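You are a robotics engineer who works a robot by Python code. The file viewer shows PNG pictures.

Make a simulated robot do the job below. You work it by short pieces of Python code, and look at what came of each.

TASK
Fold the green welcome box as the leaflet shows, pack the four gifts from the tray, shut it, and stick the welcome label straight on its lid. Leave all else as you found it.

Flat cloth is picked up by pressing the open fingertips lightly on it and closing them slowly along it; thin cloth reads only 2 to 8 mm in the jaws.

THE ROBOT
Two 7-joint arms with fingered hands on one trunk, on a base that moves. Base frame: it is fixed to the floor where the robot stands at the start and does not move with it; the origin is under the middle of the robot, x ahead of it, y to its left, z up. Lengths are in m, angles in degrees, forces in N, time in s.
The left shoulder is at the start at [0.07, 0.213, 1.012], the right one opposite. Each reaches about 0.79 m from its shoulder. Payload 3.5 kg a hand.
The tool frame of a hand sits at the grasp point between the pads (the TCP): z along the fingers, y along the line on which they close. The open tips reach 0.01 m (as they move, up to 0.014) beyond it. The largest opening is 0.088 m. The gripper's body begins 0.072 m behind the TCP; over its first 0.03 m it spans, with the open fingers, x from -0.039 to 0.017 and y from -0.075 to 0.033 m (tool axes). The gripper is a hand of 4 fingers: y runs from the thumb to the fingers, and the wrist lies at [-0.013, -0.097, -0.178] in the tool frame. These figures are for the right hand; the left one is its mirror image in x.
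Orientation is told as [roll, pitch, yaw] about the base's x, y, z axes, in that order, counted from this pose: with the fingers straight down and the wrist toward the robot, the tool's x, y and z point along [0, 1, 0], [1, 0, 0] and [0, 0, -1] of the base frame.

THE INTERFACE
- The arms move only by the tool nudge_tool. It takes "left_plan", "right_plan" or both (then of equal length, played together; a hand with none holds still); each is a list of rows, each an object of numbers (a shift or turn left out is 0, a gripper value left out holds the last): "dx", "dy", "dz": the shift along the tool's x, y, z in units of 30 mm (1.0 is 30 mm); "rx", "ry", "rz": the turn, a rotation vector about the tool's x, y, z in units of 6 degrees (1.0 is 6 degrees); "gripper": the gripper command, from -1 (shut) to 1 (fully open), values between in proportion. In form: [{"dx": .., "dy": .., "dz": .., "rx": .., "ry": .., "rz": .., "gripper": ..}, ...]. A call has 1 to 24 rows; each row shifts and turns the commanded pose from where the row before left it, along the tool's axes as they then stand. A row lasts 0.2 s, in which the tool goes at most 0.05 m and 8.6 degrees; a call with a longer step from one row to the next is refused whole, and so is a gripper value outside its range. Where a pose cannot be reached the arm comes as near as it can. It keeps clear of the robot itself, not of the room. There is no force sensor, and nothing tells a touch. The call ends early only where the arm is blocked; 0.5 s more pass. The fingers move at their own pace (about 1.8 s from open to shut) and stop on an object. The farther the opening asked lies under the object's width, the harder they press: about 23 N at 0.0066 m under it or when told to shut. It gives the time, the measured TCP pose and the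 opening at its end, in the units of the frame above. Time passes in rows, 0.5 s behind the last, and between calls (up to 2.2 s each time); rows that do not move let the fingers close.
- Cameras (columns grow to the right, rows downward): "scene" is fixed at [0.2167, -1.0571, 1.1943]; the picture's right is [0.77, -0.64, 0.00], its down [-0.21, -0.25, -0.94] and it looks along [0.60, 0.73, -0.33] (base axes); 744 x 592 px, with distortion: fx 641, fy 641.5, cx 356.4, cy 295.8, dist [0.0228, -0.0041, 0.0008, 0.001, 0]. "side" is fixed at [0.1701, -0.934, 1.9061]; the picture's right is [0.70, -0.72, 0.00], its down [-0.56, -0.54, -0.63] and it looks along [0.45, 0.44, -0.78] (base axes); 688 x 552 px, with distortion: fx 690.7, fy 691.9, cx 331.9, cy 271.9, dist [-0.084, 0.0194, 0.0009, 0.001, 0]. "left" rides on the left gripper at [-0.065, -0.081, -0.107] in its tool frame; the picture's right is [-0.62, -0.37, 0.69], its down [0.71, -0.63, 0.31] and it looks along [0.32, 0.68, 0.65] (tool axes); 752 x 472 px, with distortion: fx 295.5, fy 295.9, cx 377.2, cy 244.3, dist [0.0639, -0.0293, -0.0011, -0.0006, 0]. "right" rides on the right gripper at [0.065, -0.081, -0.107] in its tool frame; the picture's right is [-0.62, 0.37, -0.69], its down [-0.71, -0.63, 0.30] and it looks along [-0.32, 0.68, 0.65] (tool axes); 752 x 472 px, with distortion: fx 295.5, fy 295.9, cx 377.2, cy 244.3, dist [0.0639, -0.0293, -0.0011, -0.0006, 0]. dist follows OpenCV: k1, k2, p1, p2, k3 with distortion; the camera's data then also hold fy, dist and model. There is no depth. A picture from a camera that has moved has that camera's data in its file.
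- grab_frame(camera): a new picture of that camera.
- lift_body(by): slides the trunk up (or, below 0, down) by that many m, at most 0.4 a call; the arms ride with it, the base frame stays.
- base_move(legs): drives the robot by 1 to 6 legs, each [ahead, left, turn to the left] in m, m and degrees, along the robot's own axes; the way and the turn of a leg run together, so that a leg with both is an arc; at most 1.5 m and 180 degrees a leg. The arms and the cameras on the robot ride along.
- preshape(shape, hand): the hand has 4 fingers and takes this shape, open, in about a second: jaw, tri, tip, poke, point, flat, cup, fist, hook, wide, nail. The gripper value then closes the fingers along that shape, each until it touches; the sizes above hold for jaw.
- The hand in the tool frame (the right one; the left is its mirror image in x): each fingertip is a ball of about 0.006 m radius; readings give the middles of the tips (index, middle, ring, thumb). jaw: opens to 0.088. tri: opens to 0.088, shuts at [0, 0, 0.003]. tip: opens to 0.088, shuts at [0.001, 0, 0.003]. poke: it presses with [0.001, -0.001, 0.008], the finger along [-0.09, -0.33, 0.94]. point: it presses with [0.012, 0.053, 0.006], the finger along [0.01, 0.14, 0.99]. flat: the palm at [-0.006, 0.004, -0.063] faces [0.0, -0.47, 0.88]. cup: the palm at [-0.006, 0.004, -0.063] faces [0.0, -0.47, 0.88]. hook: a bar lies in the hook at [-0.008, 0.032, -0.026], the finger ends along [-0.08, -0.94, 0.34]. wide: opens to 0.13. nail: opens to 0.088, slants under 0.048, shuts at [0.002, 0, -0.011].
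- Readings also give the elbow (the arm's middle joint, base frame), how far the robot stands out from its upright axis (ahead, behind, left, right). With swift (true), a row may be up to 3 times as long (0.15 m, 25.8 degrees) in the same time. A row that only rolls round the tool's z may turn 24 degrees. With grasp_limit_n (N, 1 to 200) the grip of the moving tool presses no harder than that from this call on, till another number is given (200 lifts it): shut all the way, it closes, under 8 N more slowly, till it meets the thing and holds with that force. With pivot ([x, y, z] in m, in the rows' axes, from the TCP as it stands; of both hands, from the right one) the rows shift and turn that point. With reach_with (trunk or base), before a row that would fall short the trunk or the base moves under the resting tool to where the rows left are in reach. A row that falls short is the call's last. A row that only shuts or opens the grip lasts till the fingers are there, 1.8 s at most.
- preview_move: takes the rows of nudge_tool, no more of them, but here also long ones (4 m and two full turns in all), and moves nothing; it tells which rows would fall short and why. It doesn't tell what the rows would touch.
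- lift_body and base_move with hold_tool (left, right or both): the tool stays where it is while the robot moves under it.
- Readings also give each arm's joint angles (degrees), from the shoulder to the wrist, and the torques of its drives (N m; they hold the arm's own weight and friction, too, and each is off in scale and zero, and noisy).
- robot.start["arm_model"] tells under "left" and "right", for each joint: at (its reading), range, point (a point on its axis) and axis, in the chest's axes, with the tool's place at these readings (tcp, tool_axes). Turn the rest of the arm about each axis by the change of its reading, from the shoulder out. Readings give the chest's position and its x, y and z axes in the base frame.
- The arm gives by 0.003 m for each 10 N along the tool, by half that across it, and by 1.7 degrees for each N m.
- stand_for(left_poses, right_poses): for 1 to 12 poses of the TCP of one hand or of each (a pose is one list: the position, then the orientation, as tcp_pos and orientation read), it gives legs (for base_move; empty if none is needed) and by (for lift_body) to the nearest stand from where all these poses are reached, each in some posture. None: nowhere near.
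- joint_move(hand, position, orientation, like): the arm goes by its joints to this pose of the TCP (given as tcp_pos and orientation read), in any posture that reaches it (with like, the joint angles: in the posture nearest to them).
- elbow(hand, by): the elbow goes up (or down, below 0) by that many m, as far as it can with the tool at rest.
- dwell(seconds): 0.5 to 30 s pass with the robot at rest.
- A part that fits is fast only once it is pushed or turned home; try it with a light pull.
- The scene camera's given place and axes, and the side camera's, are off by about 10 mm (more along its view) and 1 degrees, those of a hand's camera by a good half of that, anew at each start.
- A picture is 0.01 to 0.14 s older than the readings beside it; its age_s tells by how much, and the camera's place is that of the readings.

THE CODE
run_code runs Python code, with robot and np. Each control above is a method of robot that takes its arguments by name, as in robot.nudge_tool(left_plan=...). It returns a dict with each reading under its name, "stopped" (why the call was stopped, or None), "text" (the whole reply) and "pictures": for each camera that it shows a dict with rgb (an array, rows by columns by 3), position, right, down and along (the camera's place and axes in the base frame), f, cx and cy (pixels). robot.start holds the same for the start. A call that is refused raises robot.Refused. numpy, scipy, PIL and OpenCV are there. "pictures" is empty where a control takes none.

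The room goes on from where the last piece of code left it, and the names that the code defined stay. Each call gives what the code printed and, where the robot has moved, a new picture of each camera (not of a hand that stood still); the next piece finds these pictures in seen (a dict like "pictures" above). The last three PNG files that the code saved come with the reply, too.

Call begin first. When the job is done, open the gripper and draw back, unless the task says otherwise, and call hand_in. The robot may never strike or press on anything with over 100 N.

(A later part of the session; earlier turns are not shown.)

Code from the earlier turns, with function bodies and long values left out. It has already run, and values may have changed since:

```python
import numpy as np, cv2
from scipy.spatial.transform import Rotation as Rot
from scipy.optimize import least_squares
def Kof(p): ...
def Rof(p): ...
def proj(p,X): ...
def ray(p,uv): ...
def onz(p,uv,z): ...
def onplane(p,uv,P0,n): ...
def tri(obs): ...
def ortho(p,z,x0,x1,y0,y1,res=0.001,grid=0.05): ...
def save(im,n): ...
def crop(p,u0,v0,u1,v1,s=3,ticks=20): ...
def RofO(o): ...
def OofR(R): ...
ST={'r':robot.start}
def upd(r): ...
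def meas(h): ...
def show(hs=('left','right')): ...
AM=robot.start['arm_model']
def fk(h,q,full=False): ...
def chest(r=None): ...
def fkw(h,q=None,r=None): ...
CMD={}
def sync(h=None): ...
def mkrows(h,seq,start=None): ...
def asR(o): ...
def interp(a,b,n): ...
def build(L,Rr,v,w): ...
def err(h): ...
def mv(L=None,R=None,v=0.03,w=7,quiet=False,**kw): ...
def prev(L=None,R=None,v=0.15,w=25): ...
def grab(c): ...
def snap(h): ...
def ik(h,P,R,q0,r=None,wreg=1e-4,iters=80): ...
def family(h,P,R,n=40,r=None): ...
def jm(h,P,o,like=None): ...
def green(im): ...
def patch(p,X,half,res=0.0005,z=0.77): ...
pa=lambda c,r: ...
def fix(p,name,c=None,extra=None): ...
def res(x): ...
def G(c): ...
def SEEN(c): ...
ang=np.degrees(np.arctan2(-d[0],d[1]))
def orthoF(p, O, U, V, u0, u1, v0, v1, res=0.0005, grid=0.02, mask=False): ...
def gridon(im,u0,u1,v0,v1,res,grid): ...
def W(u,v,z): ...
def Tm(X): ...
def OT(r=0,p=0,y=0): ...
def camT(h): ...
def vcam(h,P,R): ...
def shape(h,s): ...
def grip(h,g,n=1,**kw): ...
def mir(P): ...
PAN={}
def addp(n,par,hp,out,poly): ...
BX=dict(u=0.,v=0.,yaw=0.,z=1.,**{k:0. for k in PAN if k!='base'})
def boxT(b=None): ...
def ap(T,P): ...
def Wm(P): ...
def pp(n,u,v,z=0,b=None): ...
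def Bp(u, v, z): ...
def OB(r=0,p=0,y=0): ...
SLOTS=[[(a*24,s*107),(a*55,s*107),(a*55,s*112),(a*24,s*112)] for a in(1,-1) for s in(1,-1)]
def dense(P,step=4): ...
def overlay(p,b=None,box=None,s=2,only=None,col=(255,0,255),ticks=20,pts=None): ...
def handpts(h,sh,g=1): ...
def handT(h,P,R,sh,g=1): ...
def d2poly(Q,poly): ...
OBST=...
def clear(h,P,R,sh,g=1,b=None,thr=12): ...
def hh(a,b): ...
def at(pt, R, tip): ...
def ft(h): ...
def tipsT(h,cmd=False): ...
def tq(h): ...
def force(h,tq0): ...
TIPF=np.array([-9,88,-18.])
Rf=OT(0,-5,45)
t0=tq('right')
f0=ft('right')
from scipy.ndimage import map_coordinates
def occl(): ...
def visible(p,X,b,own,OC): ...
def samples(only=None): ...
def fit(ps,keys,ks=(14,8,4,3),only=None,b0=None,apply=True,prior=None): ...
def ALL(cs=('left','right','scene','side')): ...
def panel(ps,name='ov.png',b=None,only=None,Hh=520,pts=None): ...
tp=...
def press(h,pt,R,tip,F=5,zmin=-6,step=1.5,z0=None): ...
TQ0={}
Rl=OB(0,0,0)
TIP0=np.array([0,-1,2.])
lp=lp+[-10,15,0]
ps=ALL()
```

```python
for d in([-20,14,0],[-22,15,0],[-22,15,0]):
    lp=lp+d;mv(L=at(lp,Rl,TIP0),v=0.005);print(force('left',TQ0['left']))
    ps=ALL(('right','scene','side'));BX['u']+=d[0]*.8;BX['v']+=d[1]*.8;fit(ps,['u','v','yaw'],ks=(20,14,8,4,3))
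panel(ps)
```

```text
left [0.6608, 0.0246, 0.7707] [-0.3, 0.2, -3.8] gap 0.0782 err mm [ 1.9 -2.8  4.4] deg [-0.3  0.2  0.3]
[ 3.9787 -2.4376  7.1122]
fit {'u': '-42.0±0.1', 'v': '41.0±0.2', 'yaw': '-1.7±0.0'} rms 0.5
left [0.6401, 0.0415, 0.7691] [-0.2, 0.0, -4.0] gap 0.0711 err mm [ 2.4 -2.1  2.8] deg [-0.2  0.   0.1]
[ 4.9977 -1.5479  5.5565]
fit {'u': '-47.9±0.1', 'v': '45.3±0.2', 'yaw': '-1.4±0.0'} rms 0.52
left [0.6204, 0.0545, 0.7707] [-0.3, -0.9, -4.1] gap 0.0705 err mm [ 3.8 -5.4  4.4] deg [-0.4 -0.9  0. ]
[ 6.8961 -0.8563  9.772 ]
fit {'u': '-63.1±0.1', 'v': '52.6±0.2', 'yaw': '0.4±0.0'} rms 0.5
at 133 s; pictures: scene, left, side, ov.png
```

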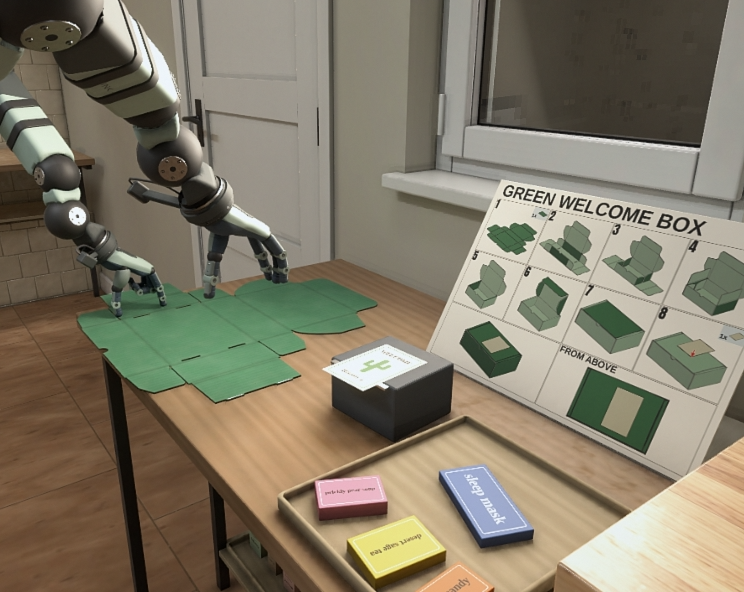

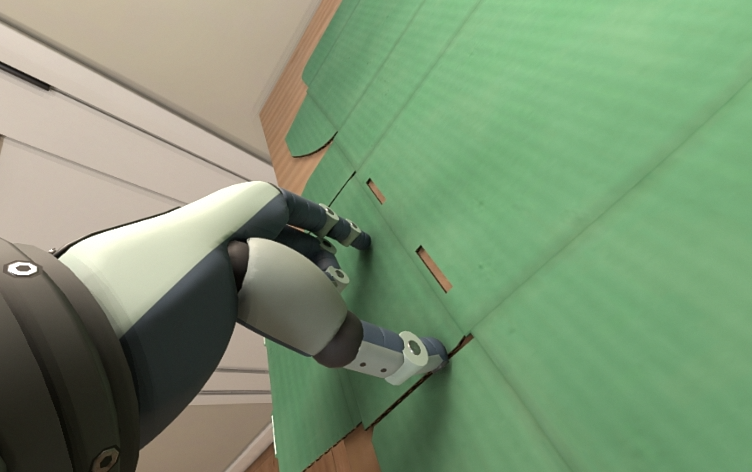

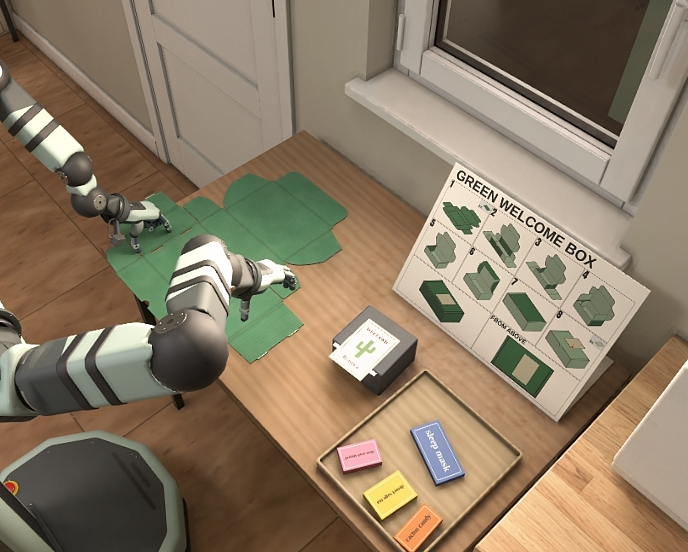

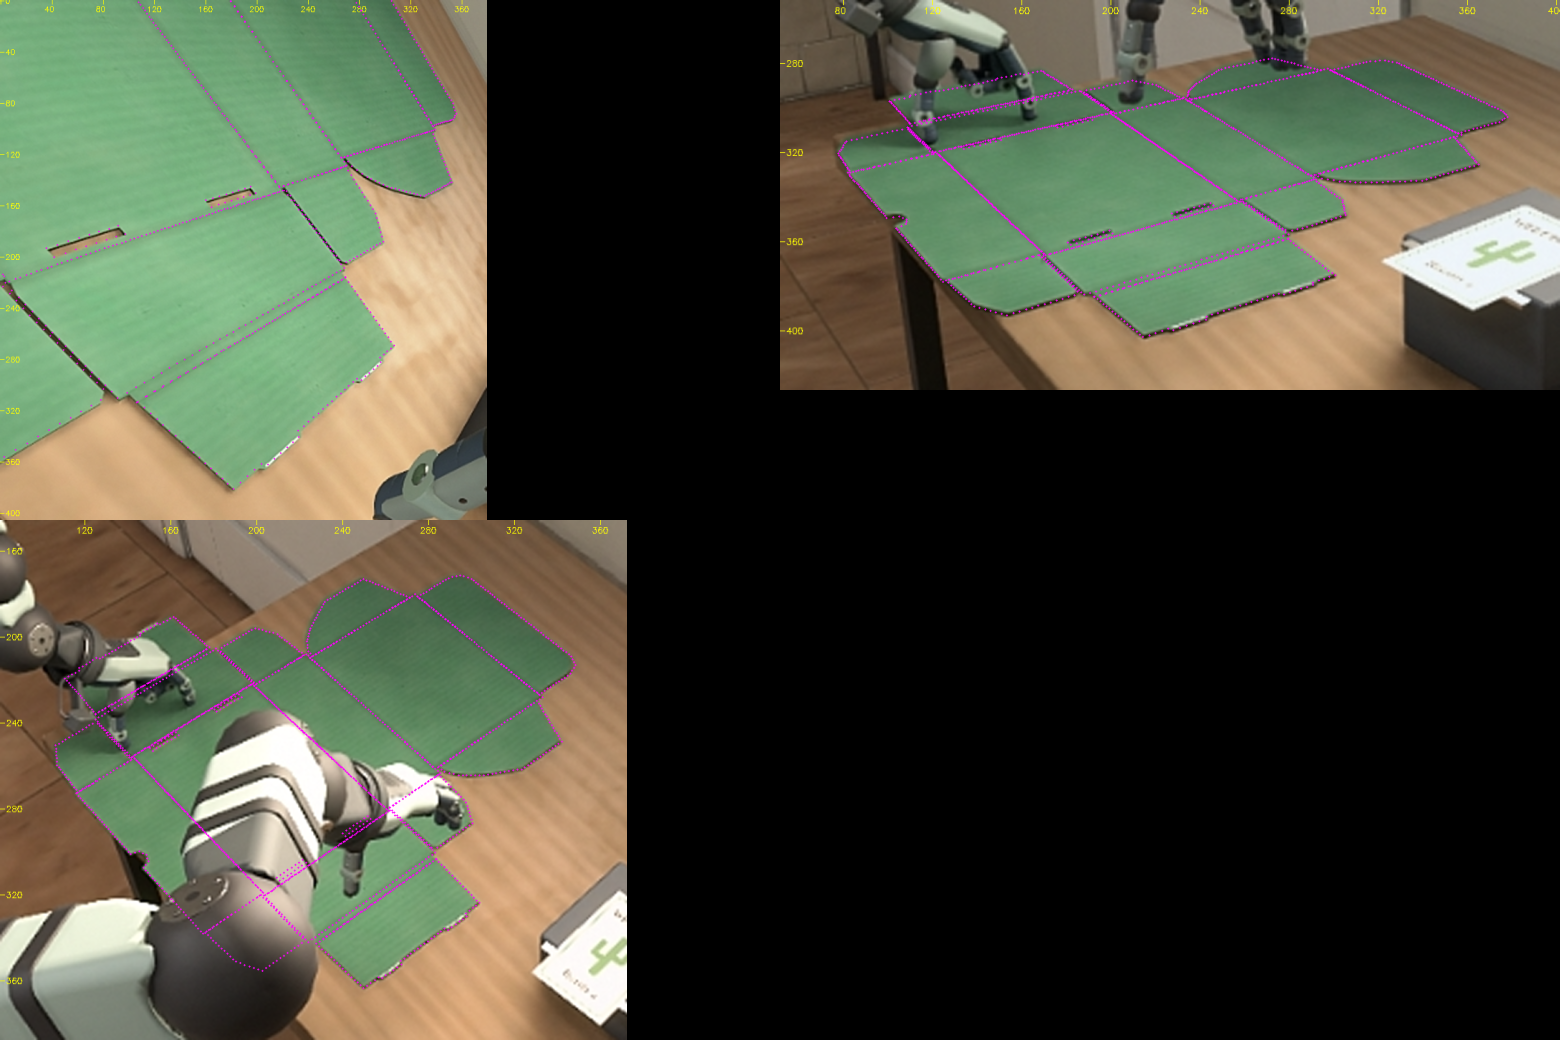

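```python
mv(L=at(lp+[0,0,25],Rl,TIP0),v=0.012)
ps=ALL(('right','scene','side'));fit(ps,['u','v','yaw'])
goal=np.array([-100,122.])
for k in range(3):
    d=goal-[BX['u'],BX['v']];L=np.linalg.norm(d)
    if L<6:break
    d/=L;Rl=OB(0,0,0)
    s0=Bp(45,-20,7)
    mv(L=at(s0+[0,0,22],Rl,TIP0),quiet=True);lp=press('left',s0,Rl,TIP0,F=5)
    for j in range(4):
        dd=goal-[BX['u'],BX['v']];L=np.linalg.norm(dd)
        if L<4:break
        st=np.r_[dd/L*min(35,L*1.5),0];lp=lp+st;mv(L=at(lp,Rl,TIP0),v=0.007,quiet=True)
        ps=ALL(('right','scene','side'));BX['u']+=st[0]*.45;BX['v']+=st[1]*.45;fit(ps,['u','v','yaw'],ks=(20,14,8,4,3))
        if lp[1]-BX['v']>85:break
    mv(L=at(lp+[0,0,25],Rl,TIP0),v=0.012,quiet=True)
    if abs(BX['yaw'])>6:break
ps=ALL();fit(ps,['u','v','yaw']);panel(ps)
```

```text
left [0.6174, 0.059, 0.7914] [-0.1, 0.0, -4.1] gap 0.0795 err mm [ 0.8 -0.9  0.1] deg [-0.1  0.   0. ]
fit {'u': '-64.5±0.1', 'v': '53.7±0.2', 'yaw': '0.5±0.0'} rms 0.5
left pressed dz -5.5 F [ 1.5 -0.7  3.7]
fit {'u': '-66.5±0.1', 'v': '55.4±0.2', 'yaw': '0.5±0.0'} rms 0.53
fit {'u': '-70.3±0.1', 'v': '60.4±0.2', 'yaw': '0.4±0.0'} rms 0.53
fit {'u': '-70.3±0.1', 'v': '60.7±0.1', 'yaw': '0.5±0.0'} rms 0.54
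fit {'u': '-70.7±0.1', 'v': '61.0±0.2', 'yaw': '0.5±0.0'} rms 0.52
left pressed dz -5.5 F [-2.   0.6  7.4]
fit {'u': '-70.7±0.1', 'v': '61.3±0.2', 'yaw': '0.5±0.0'} rms 0.52
fit {'u': '-72.9±0.1', 'v': '65.4±0.1', 'yaw': '0.5±0.0'} rms 0.51
fit {'u': '-73.6±0.1', 'v': '66.6±0.1', 'yaw': '0.5±0.0'} rms 0.53
fit {'u': '-74.0±0.1', 'v': '67.1±0.1', 'yaw': '0.4±0.0'} rms 0.49
left pressed dz -5.5 F [0.5 0.5 6.4]
fit {'u': '-73.9±0.1', 'v': '67.2±0.2', 'yaw': '0.4±0.0'} rms 0.49
fit {'u': '-75.4±0.1', 'v': '69.5±0.2', 'yaw': '0.5±0.0'} rms 0.51
fit {'u': '-75.6±0.1', 'v': '69.6±0.1', 'yaw': '0.6±0.0'} rms 0.53
fit {'u': '-75.6±0.1', 'v': '69.6±0.1', 'yaw': '0.5±0.0'} rms 0.49
fit {'u': '-76.5±0.1', 'v': '68.9±0.1', 'yaw': '0.5±0.0'} rms 0.44
at 211 s; pictures: scene, left, side, ov.png
```

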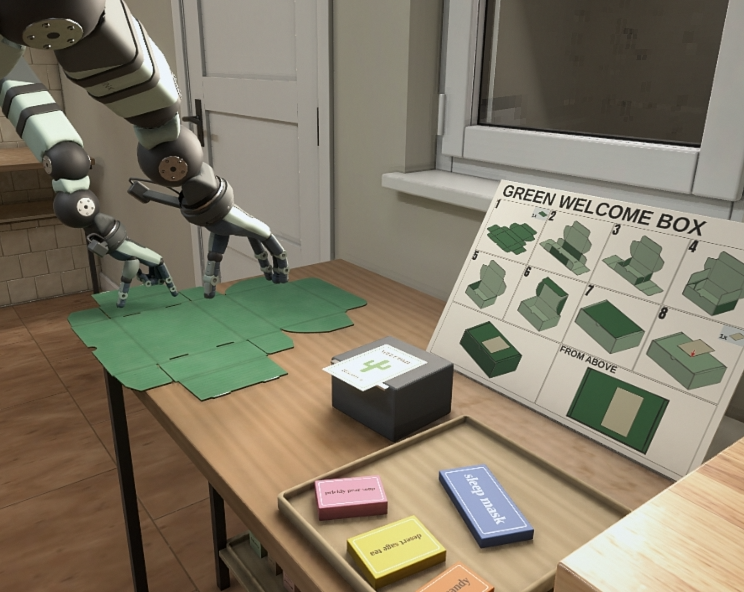

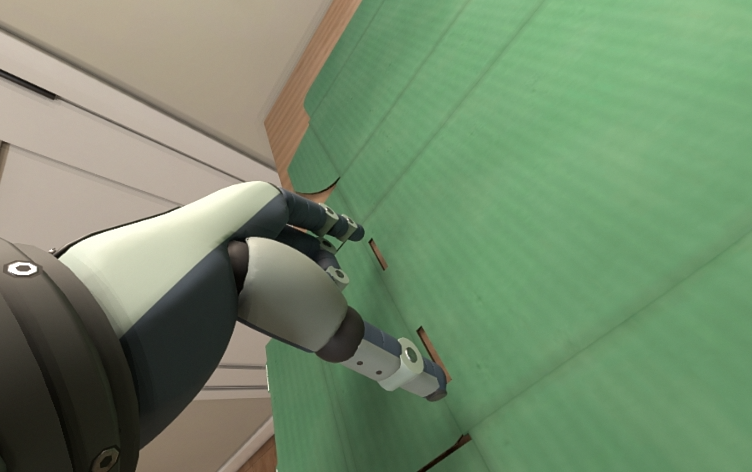

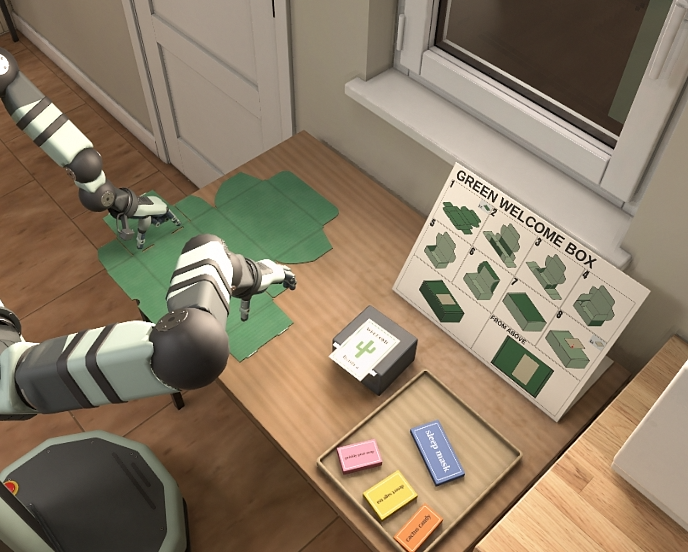

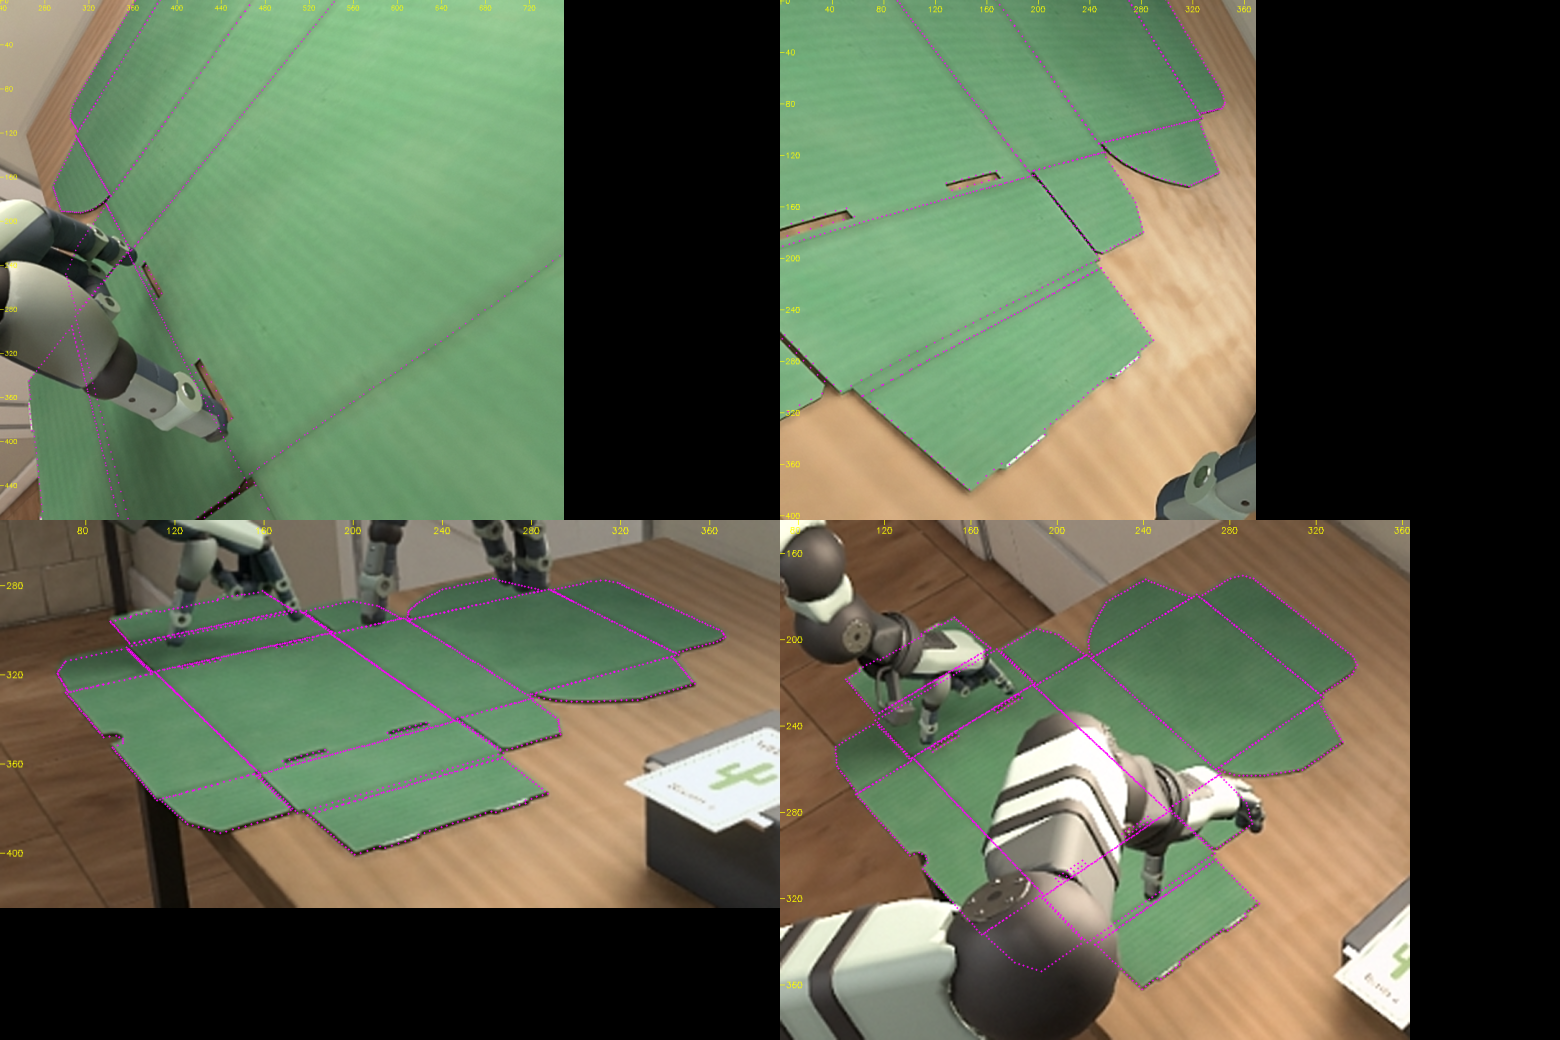

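```python
mv(L=(W(-120,260,150),OT(0,0,-20)))
def rbT():
    x,y,a=ST['r']['robot x, y, heading'];return np.r_[Tm([x,y,0])[:2],a-ang]
def goto(u,v,yaw=0,**kw):
    x,y,a=ST['r']['robot x, y, heading'];P=W(u,v,0);d=Rot.from_euler('z',-a,degrees=True).apply([P[0]-x,P[1]-y,0])
    r=upd(robot.base_move(legs=[[float(d[0]),float(d[1]),float(yaw+ang-a)]],**kw));sync();print('base',rbT(),r['stopped']);return r
goto(-670,60)
shape('left','flat');shape('right','jaw');grip('right',1);grip('left',1);print(ft('left'))
TIPFL=np.array([9,88,-17.])
def arc(n,rad,along,th,off=7,b=None):
    # fingertip centre on the outer face of panel n at fold angle th
    bb=dict(b or BX);bb[n]=th;q=PAN[n];side=np.array([0,1,0.]) if q['out'][1]==0 else np.array([1,0,0.])
    return ap(boxT(bb)[n],q['hp']+q['out']*rad+side*along+[0,0,-off]),bb
Rl=OB(0,-15,-25);Rr=OB(0,0,85);hold=at(Bp(-22,-35,7),Rr,[0,0,2])
print(clear('right',*hold,'jaw',1),prev(R=[at(Bp(-22,-35,60),Rr,[0,0,2]),hold])['text'].split('\n')[0])
wp=[]
for th in[-12,0,20,45,70,90,115]:
    p,bb=arc('F',55,45,th);a=at(p,Rl,TIPFL);wp.append(a);print(th,p,clear('left',*a,'flat',b=bb),clear('right',*hold,'jaw',1,b=bb),hh((*a,'flat'),(*hold,'jaw')))
print(prev(L=[at(Bp(-170,45,60),Rl,TIPFL),at(Bp(-170,45,-20),Rl,TIPFL)]+wp)['text'].split('\n')[0])
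```

```text
left [0.6013, 0.126, 0.9118] [-0.2, 0.1, -23.4] gap 0.0833 err mm [-0.8 -2.5 -1. ] deg [-0.1  0.2 -0.1]
base [-666.1038   59.4699   -0.1166] None
[[ -8.9  80.9 -20.5]
 [  8.6  88.5 -16.1]
 [ 26.5  82.1 -19.6]
 [-35.3  46.5 -39.5]]
{'base': (-1.0, 'index'), 'table': (1.0, 'index')} every row is in reach
-12 [-203.7252  112.7861  -17.2822] {'F': (-7.2, 'middle'), 'table': (2.0, 'ring')} {'base': (-1.0, 'index'), 'table': (1.0, 'index')} (99.1, 'middle', 'index')
0 [-206.3824  112.7626   -6.    ] {'F': (-7.2, 'middle'), 'table': (4.6, 'ring')} {'base': (-1.0, 'index'), 'table': (1.0, 'index')} (99.7, 'middle', 'index')
20 [-205.4596  112.7708   13.2333] {'F': (-7.4, 'ring')} {'base': (-1.0, 'index'), 'table': (1.0, 'index')} (96.2, 'middle', 'index')
45 [-195.2234  112.8612   34.9411] {'F': (-3.5, 'ring')} {'base': (-1.0, 'index'), 'table': (1.0, 'index')} (85.9, 'middle', 'index')
70 [-176.7725  113.0242   50.289 ] {'F': (-2.1, 'ring')} {'base': (-1.0, 'index'), 'table': (1.0, 'index')} (68.5, 'middle', 'index')
90 [-158.3842  113.1867   56.    ] {'F': (-1.4, 'ring')} {'base': (-1.0, 'index'), 'table': (1.0, 'index')} (52.4, 'middle', 'index')
115 [-134.4853  113.3978   53.8053] {'F': (-0.3, 'ring')} {'base': (-1.0, 'index'), 'F': (9.5, 'thumb'), 'table': (1.0, 'index')} (32.3, 'middle', 'index')
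every row is in reach
at 223 s; pictures: scene, right, left, side
```

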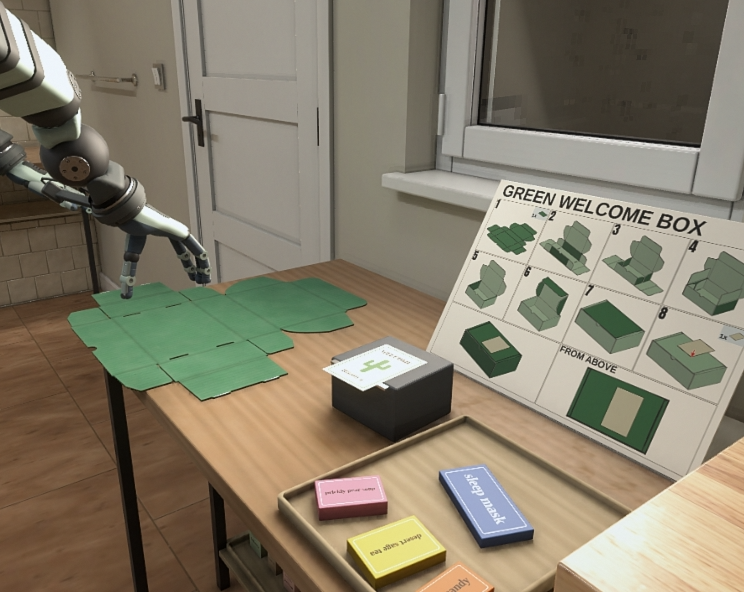

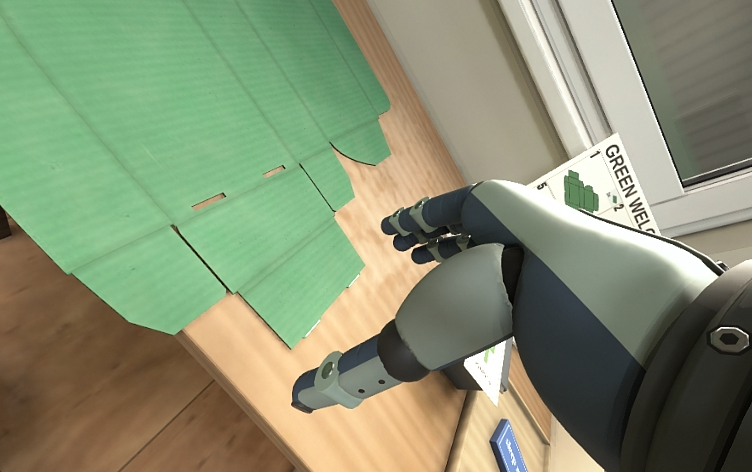

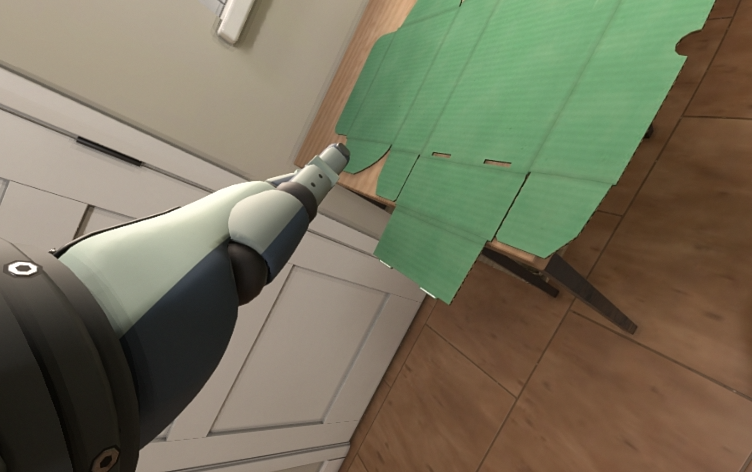

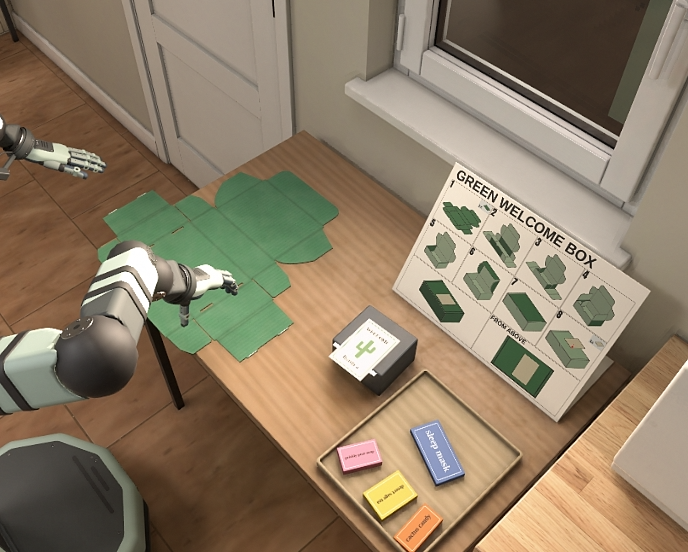

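```python
NS={'left':1,'right':1}
_sync=sync
def sync(h=None):
    _sync(h)
    for k in([h] if h else['left','right']):NS[k]=1
def learn(*hs):
    for h in hs:
        e=err(h)
        if np.linalg.norm(e[0])>0.005: continue
        NS[h]+=1;g=max(1/NS[h],0.12);CMD[h]=(CMD[h][0]+g*e[0],Rot.from_rotvec(g*e[1],degrees=True).as_matrix()@CMD[h][1])
def fm(L=None,R=None,**kw):   # move in free air, refine the pose estimate
    r=mv(L=L,R=R,**kw);learn(*[h for h,x in(('left',L),('right',R)) if x is not None]);return r
Rl=OB(0,-15,-15)
fm(L=at(Bp(-175,60,90),Rl,TIPFL),R=at(Bp(-22,-35,90),Rr,[0,0,2]))
fm(L=at(Bp(-175,50,40),Rl,TIPFL),R=at(Bp(-22,-35,50),Rr,[0,0,2]))
fm(L=at(Bp(-175,45,-26),Rl,TIPFL),R=at(Bp(-22,-35,25),Rr,[0,0,2]))
rp=press('right',Bp(-22,-35,7),Rr,[0,0,2],F=7)
fm(L=at(Bp(-133,45,-26),Rl,TIPFL),v=0.01);tl=tq('left');fl=ft('left')
for th in[-10,0,10,20,30,45]:
    p,bb=arc('F',57,45,th);mv(L=at(p,Rl,TIPFL),v=0.006,quiet=True);print(th,np.round(force('left',tl),1),np.round(ft('left')-fl,1).tolist())
BX['F']=48;ps=ALL();fit(ps,['u','v','yaw','F']);panel(ps)
```

```text
NOTE ['left hand out of reach, approached as far as the arm can: row 6 (row 6: joint 4 at its end (1 is at the shoulder); short by 0.009 m and 1.0 degrees)']
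  STOP None {'left': (array([0.0678, 0.0833, 0.0482]), array([ 2.6118,  6.9273, -2.6797])), 'right': (array([-0.0361, -0.0768,  0.032 ]), array([  0.1774,   0.1416, -34.1225]))}
Traceback (most recent call last):
  File "code27", line 15, in <module>
    fm(L=at(Bp(-175,60,90),Rl,TIPFL),R=at(Bp(-22,-35,90),Rr,[0,0,2]))
    ~~^^^^^^^^^^^^^^^^^^^^^^^^^^^^^^^^^^^^^^^^^^^^^^^^^^^^^^^^^^^^^^^
  File "code27", line 13, in fm
    r=mv(L=L,R=R,**kw);learn(*[h for h,x in(('left',L),('right',R)) if x is not None]);return r
  File "code5", line 63, in mv
    raise RuntimeError('move fell short')
RuntimeError: move fell short
at 227 s; pictures: scene, right, left, side
```

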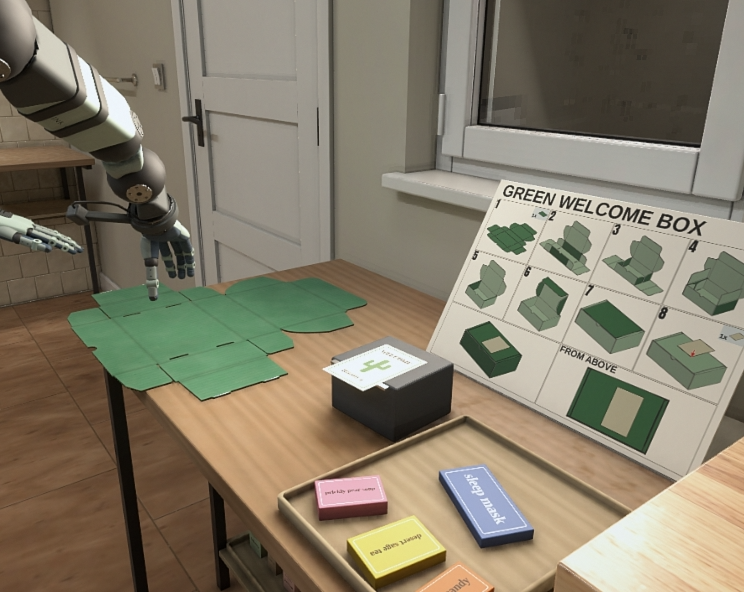

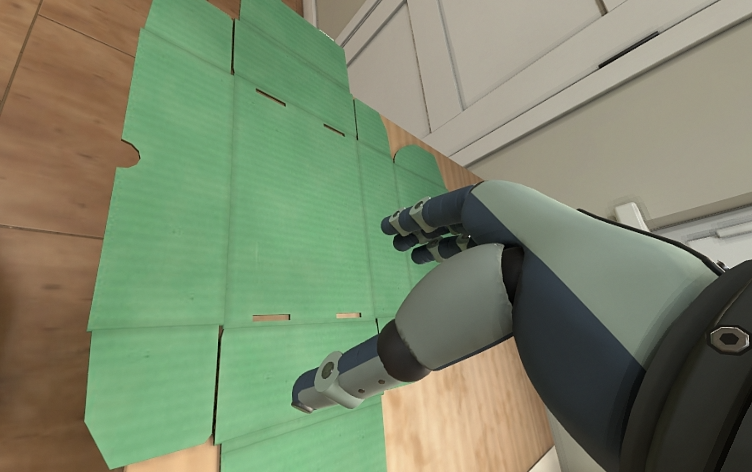

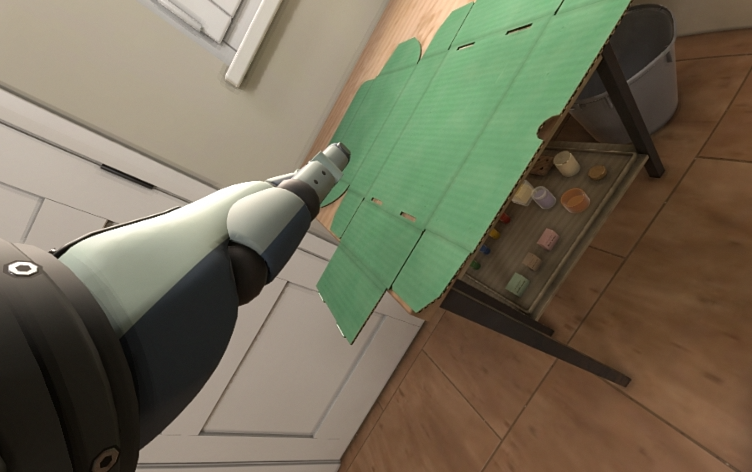

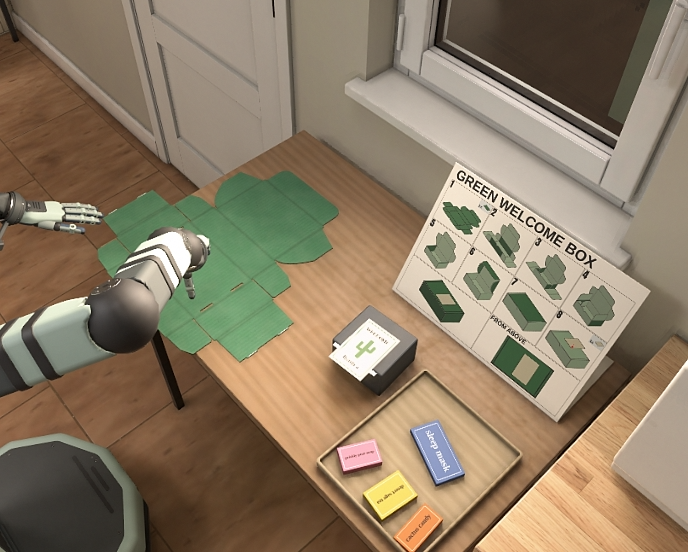

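```python
show()
r=upd(robot.lift_body(by=0.08));sync()
def ok(L=None,R=None,v=0.05,w=8):
    seq=build(L,R,v,w);n=len(next(iter(seq.values())))
    if n>24:
        idx=np.unique(np.linspace(0,n-1,24).round().astype(int));seq={k:[s[i] for i in idx] for k,s in seq.items()}
    t=robot.preview_move(**{k+'_plan':mkrows(k,s) for k,s in seq.items()})['text']
    if 'every row is in reach' in t: return True
    print('PREVIEW',[l for l in t.split('\n') if 'fingertips' not in l]);return False
def fm(L=None,R=None,**kw):
    if not ok(L,R): raise RuntimeError('not in reach; nothing moved')
    r=mv(L=L,R=R,**kw);learn(*[h for h,x in(('left',L),('right',R)) if x is not None]);return r
fm(L=at(Bp(-175,60,90),Rl,TIPFL),R=at(Bp(-22,-35,90),Rr,[0,0,2]))
fm(L=at(Bp(-175,50,40),Rl,TIPFL),R=at(Bp(-22,-35,50),Rr,[0,0,2]))
fm(L=at(Bp(-175,45,-26),Rl,TIPFL),R=at(Bp(-22,-35,25),Rr,[0,0,2]))
rp=press('right',Bp(-22,-35,7),Rr,[0,0,2],F=7)
fm(L=at(Bp(-133,45,-26),Rl,TIPFL),v=0.01);tl=tq('left');fl=ft('left')
for th in[-10,0,10,20,30,45]:
    p,bb=arc('F',57,45,th);mv(L=at(p,Rl,TIPFL),v=0.006,quiet=True);print(th,np.round(force('left',tl),1),np.round(ft('left')-fl,1).tolist())
BX['F']=48;ps=ALL();fit(ps,['u','v','yaw','F']);panel(ps);show()
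```

```text
left [0.451, 0.103, 0.8618] [0.2, -7.6, -20.5] gap 0.0 flat q [124.3, 45.9, 29.3, 144.2, 22.7, 49.6, -41.1] elb [0.3307, 0.3604, 1.2343]
right [0.5748, -0.1754, 0.8868] [0.2, -0.1, 48.1] gap 0.0807 jaw q [115.8, 34.5, 46.5, 101.0, 22.1, -5.6, -71.5] elb [0.3344, -0.4167, 1.2236]
t 226.7 stopped None base [0.0455, -0.0404, -3.4] chest [0.0507, -0.0382, 1.1313]
PREVIEW ['left hand would fall short: row 5 (row 5: joint 5, 7 at its end (1 is at the shoulder); short by 0.012 m and 1.0 degrees; another posture of the arm reaches the last pose; with reach_with the robot looks for a place from which the rows are in reach)']
Traceback (most recent call last):
  File "code28", line 14, in <module>
    fm(L=at(Bp(-175,60,90),Rl,TIPFL),R=at(Bp(-22,-35,90),Rr,[0,0,2]))
    ~~^^^^^^^^^^^^^^^^^^^^^^^^^^^^^^^^^^^^^^^^^^^^^^^^^^^^^^^^^^^^^^^
  File "code28", line 12, in fm
    if not ok(L,R): raise RuntimeError('not in reach; nothing moved')
                    ^^^^^^^^^^^^^^^^^^^^^^^^^^^^^^^^^^^^^^^^^^^^^^^^^
RuntimeError: not in reach; nothing moved
at 231 s; pictures: scene, right, left, side
```

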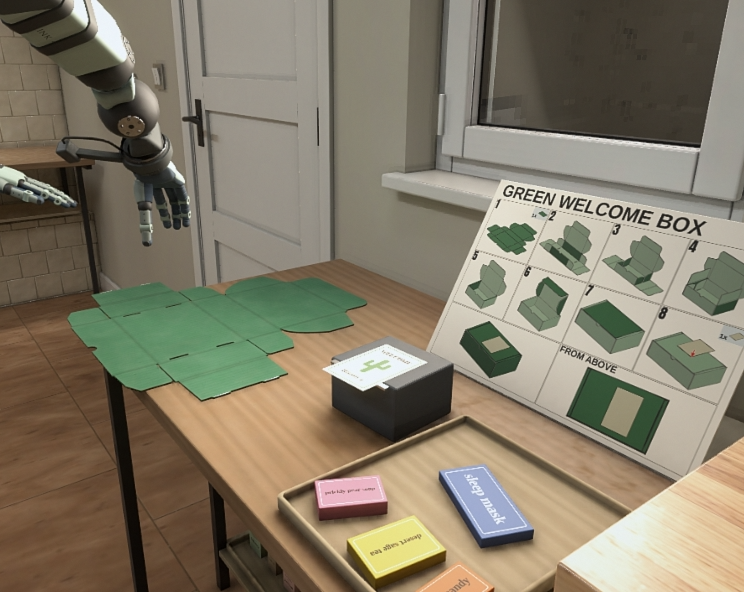

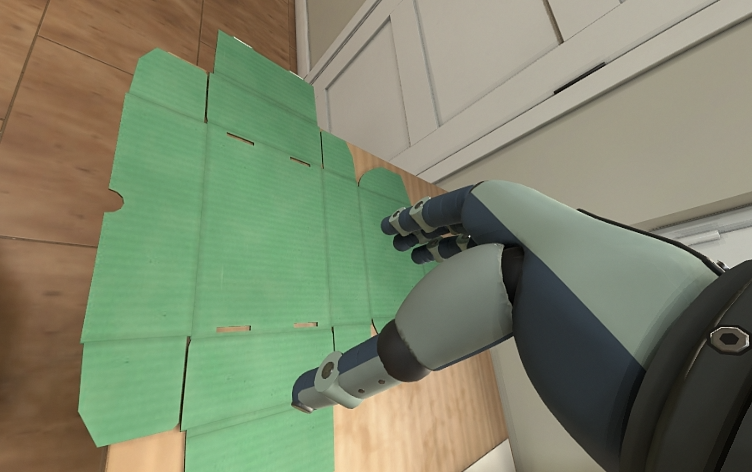

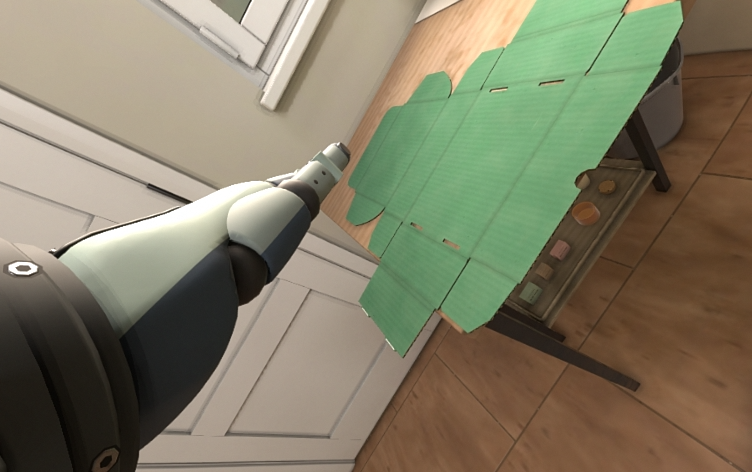

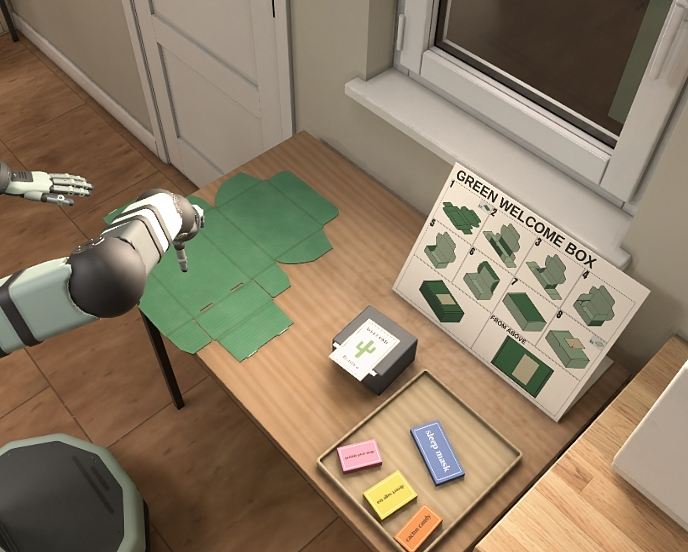

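```python
show()
for h,a in[('left',at(Bp(-175,60,90),Rl,TIPFL)),('left',at(Bp(-175,45,-26),Rl,TIPFL)),('left',at(arc('F',57,45,115)[0],Rl,TIPFL)),('right',hold)]:
    print(h)
    for m,q,e in family(h,*a,n=24)[:6]: print(round(m),np.round(q),np.round(Tm(e)))
    print('from now',ik(h,*a,ST['r'][h+'_joint angles']))
```

```text
left [0.4512, 0.1028, 0.9401] [0.1, -7.6, -20.5] gap 0.0 flat q [124.9, 45.8, 29.6, 144.4, 23.6, 49.2, -40.1] elb [0.3324, 0.3575, 1.3125]
right [0.5761, -0.174, 0.9646] [0.1, -0.1, 47.9] gap 0.0807 jaw q [115.8, 34.9, 47.2, 101.1, 22.9, -5.6, -71.6] elb [0.3336, -0.4191, 1.3028]
t 230.5 stopped None base [0.0455, -0.0404, -3.4] chest [0.0525, -0.0391, 1.2087]
left
12 [ 91.   1.  18. 132.  -6.  90. -30.] [-296.  271.  424.]
0 [-15.  28. 124. 131. -51.  46. 172.] [-645.  391.  178.]
0 [-15.  28. 124. 131. -51.  46. 172.] [-645.  391.  178.]
from now (array([ 88.4937,   7.3418,  26.3845, 131.8088,  11.1676,  90.1802, -23.0052]), True)
left
23 [  14.   32.   85.  102.  -58.   41. -149.] [-530.  409.  188.]
19 [  27.   31.   67.  101.  -65.   47. -141.] [-483.  403.  201.]
16 [ 73.  -7.  14. 106.   2.  84. -18.] [-321.  234.  332.]
16 [   3.   31.  100.  103.  -51.   36. -156.] [-573.  404.  179.]
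15 [  34.   28.   57.  100.  -69.   51. -136.] [-455.  394.  211.]
13 [ 70. -10.  22. 103.  48.  84.  21.] [-331.  214.  320.]
from now (array([ 69.9252,  -5.8707,   6.2238, 104.3107, -39.3245,  83.9299, -52.3525]), True)
left
36 [  49.   37.   75.  108.  -27.   58. -113.] [-408.  432.  273.]
36 [  28.   36.  100.  108.  -27.   54. -133.] [-468.  427.  223.]
36 [  51.   37.   72.  108.  -26.   59. -110.] [-403.  431.  279.]
36 [  57.   36.   65.  108.  -25.   60. -103.] [-384.  426.  297.]
36 [  58.   35.   63.  108.  -25.   60. -102.] [-382.  425.  300.]
35 [ 84.  18.  33. 109. -10.  65. -56.] [-311.  352.  393.]
from now (array([ 82.9377,  19.753 ,  34.724 , 108.9466, -12.0929,  64.5111, -59.3909]), True)
right
30 [  75.    7.   61.   39.   27.  -36. -122.] [-309. -158.  355.]
28 [  71.    5.   74.   32.   40.  -34. -136.] [-313. -146.  344.]
25 [  70.    3.   78.   27.   45.  -33. -142.] [-315. -136.  341.]
21 [ 79.  -2.   8.  35. -36. -35. -62.] [-308. -134.  360.]
14 [  69.   -2.   82.   16.   50.  -34. -150.] [-318. -112.  338.]
14 [  69.   -2.   82.   16.   50.  -34. -150.] [-318. -112.  338.]
from now (array([  79.1401,    5.4731,   41.9514,   43.6288,    4.288 ,  -38.199 , -100.4704]), True)
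at 231 s; pictures: none, as the robot has not moved
```

```python
def best(h,poses,n=30,r=None,verbose=3):
    lim=np.array(AM[h]['range']);out=[]
    for m,q,e in family(h,*poses[0],n=n,r=r):
        qq=q;sc=99;ez=9e9
        for a in poses:
            q2,okk=ik(h,*a,qq,r=r)
            if not okk or abs(q2-qq).max()>70: sc=-1;break
            qq=q2;sc=min(sc,(qq-lim[:,0]).min(),(lim[:,1]-qq).min(),abs(90-abs(qq[5]))*0.8);ez=min(ez,Tm(fkw(h,qq,r)[2][3])[2])
        if sc>=0 and ez>120: out.append((sc,q,qq,ez))
    out.sort(key=lambda x:-x[0])
    for o in out[:verbose]: print(h,round(o[0]),np.round(o[1]),np.round(o[2]),round(o[3]))
    return out[0][1] if out else None
Rl=OB(0,-10,-30)
path=[at(Bp(-175,70,70),Rl,TIPFL),at(Bp(-175,45,-26),Rl,TIPFL)]+[at(arc('F',57,45,th)[0],Rl,TIPFL) for th in(0,45,90,115)]
q=best('left',path)
print(clear('left',*at(Bp(-134,45,-30),Rl,TIPFL),'flat'))
jm('left',*at(Bp(-175,90,130),Rl,TIPFL),q)
fm(L=path[0],R=at(Bp(-22,-35,90),Rr,[0,0,2]));show()
print(ok(L=path[1:]))
```

```text
left 15 [  83.   22.    8.  129.  -69.   57. -110.] [ 92.  22.  26. 109. -17.  44. -67.] 317
left 15 [  82.   26.   12.  129.  -65.   56. -112.] [ 90.  25.  29. 109. -15.  44. -70.] 312
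left 14 [  64.   50.   43.  130.  -42.   51. -124.] [ 72.  41.  58. 110.  -4.  42. -90.] 276
{'F': (3.6, 'ring'), 'table': (7.4, 'ring')}
left jm err (array([-0.0008,  0.0008,  0.0004]), array([ 0.2453,  0.1988, -0.0056])) None [93.2, 31.7, 5.9, 140.6, -65.6, 53.5, -115.7]
left [0.3878, 0.0525, 0.8002] [0.0, -9.7, -32.8] gap 0.0 err mm [-0.1  1.1 -0.6] deg [ 0.2  0.3 -0. ]
right [0.6113, -0.0986, 0.8555] [0.3, 0.0, 82.2] gap 0.0807 err mm [0.4 0.  0.7] deg [ 0.   0.3 -0. ]
left [0.3878, 0.0525, 0.8002] [0.0, -9.7, -32.8] gap 0.0 flat q [81.0, 25.9, 11.4, 128.1, -66.0, 55.4, -112.3] elb [0.3963, 0.278, 1.1457]
right [0.6113, -0.0986, 0.8555] [0.3, 0.0, 82.2] gap 0.0807 jaw q [93.3, 11.1, 42.4, 61.5, 7.3, -34.9, -96.8] elb [0.3961, -0.309, 1.2105]
t 238.1 stopped None base [0.0455, -0.0404, -3.4] chest [0.0526, -0.0374, 1.215]
True
at 239 s; pictures: scene, right, left, side
```

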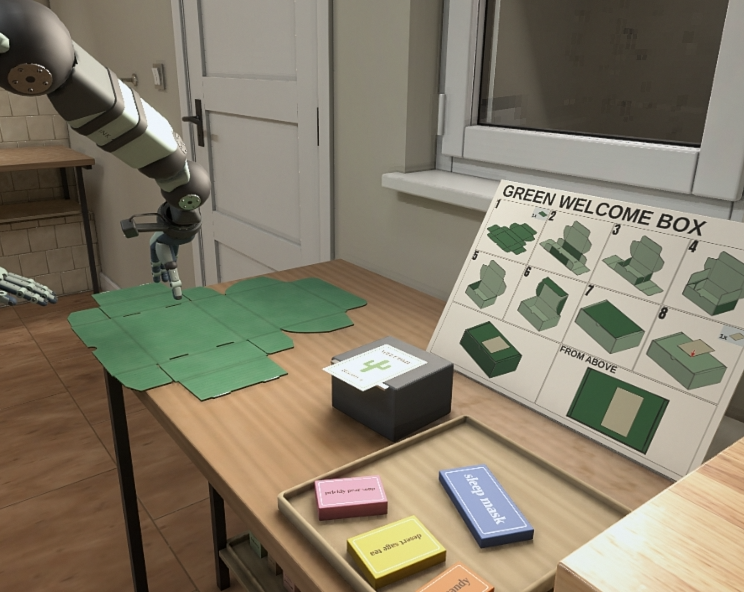

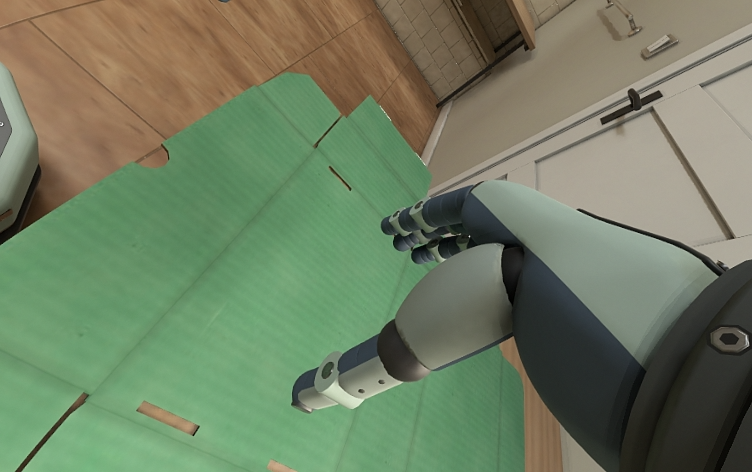

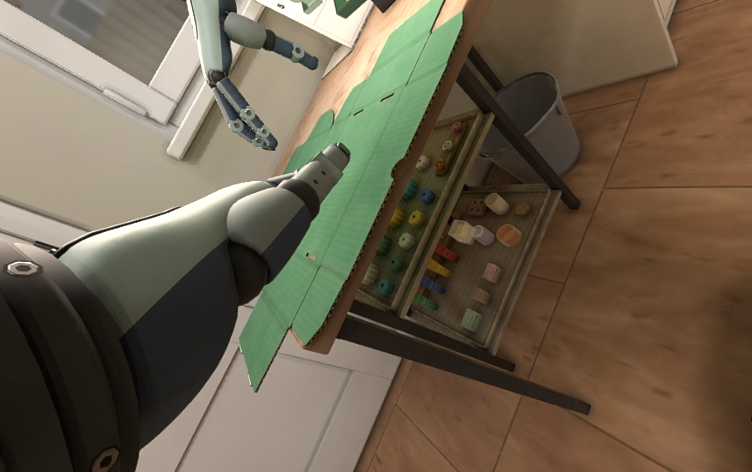

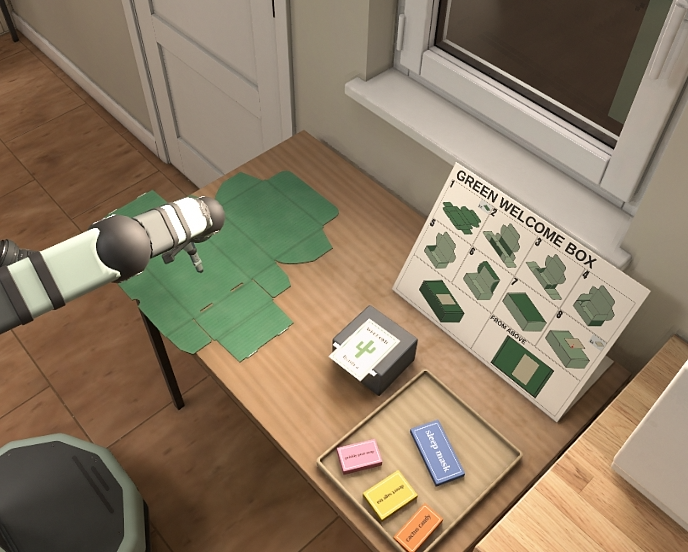

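```python
fm(L=at(Bp(-175,50,20),Rl,TIPFL),R=at(Bp(-22,-35,50),Rr,[0,0,2]),quiet=True)
fm(L=at(Bp(-175,45,-30),Rl,TIPFL),R=at(Bp(-22,-35,25),Rr,[0,0,2]))
rp=press('right',Bp(-22,-35,7),Rr,[0,0,2],F=7)
fm(L=at(Bp(-133,45,-30),Rl,TIPFL),v=0.01);tl=tq('left');fl=ft('left')
for th in[-10,0,10,20,30,45]:
    p,bb=arc('F',57,45,th);mv(L=at(p,Rl,TIPFL),v=0.006,quiet=True);print(th,np.round(force('left',tl),1),np.round(ft('left')-fl,1).tolist())
BX['F']=48;ps=ALL();fit(ps,['u','v','yaw','F']);panel(ps);show()
```

```text
left [0.3876, 0.0261, 0.7003] [0.0, -10.2, -32.7] gap 0.0 err mm [ 0.9 -0.3 -0.5] deg [-0.1 -0.2  0.1]
right [0.6092, -0.1006, 0.7919] [-0.1, 0.5, 82.1] gap 0.0807 err mm [-1.7 -2.   2.1] deg [-0.5 -0.  -0.1]
right pressed dz -5.5 F [-0.  -0.2  8.9]
left [0.4287, 0.0249, 0.7018] [0.0, -10.2, -32.6] gap 0.0 err mm [0.  0.5 1. ] deg [-0.1 -0.2  0.2]
-10 [-3.   1.5 -1.8] [[0.0, 0.0, 0.0], [0.0, 0.0, 0.0], [0.6, -2.6, 1.6], [0.0, 0.0, 0.0]]
0 [-1.2 -0.4 -4.5] [[0.0, 0.0, 0.0], [0.0, 0.0, 0.0], [0.3, -1.0, -0.3], [0.0, 0.0, 0.0]]
10 [-1.6 -0.6 -5.4] [[0.0, 0.0, 0.0], [0.0, 0.0, 0.0], [0.7, 0.2, -0.5], [0.0, 0.0, 0.0]]
20 [-1.3 -0.9 -7.9] [[0.0, 0.0, 0.0], [0.0, 0.0, 0.0], [0.1, -2.4, 0.4], [0.0, 0.0, 0.0]]
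30 [-0.9 -1.4 -6.2] [[0.0, 0.0, 0.0], [0.0, 0.0, 0.0], [0.6, 0.0, 0.1], [0.0, 0.0, 0.0]]
45 [-2.8 -0.9 -7.2] [[0.0, 0.0, 0.0], [0.0, 0.0, 0.0], [0.5, -2.6, 0.8], [0.0, 0.0, 0.0]]
fit {'u': '-74.6±0.2', 'v': '73.2±0.1', 'yaw': '-0.0±0.0', 'F': '50.2±0.2'} rms 0.67
left [0.4402, 0.0245, 0.7655] [-0.3, -9.6, -32.9] gap 0.0 flat q [83.6, 23.9, 22.2, 115.1, -33.5, 52.1, -83.2] elb [0.405, 0.2649, 1.1559]
right [0.6137, -0.0971, 0.7722] [-0.7, -1.2, 82.1] gap 0.078 jaw q [78.7, 5.4, 40.7, 43.0, 1.1, -37.9, -98.8] elb [0.3902, -0.2826, 1.1324]
t 258.8 stopped None base [0.0455, -0.0404, -3.4] chest [0.051, -0.0376, 1.2114]
at 261 s; pictures: scene, right, left, side, ov.png
```

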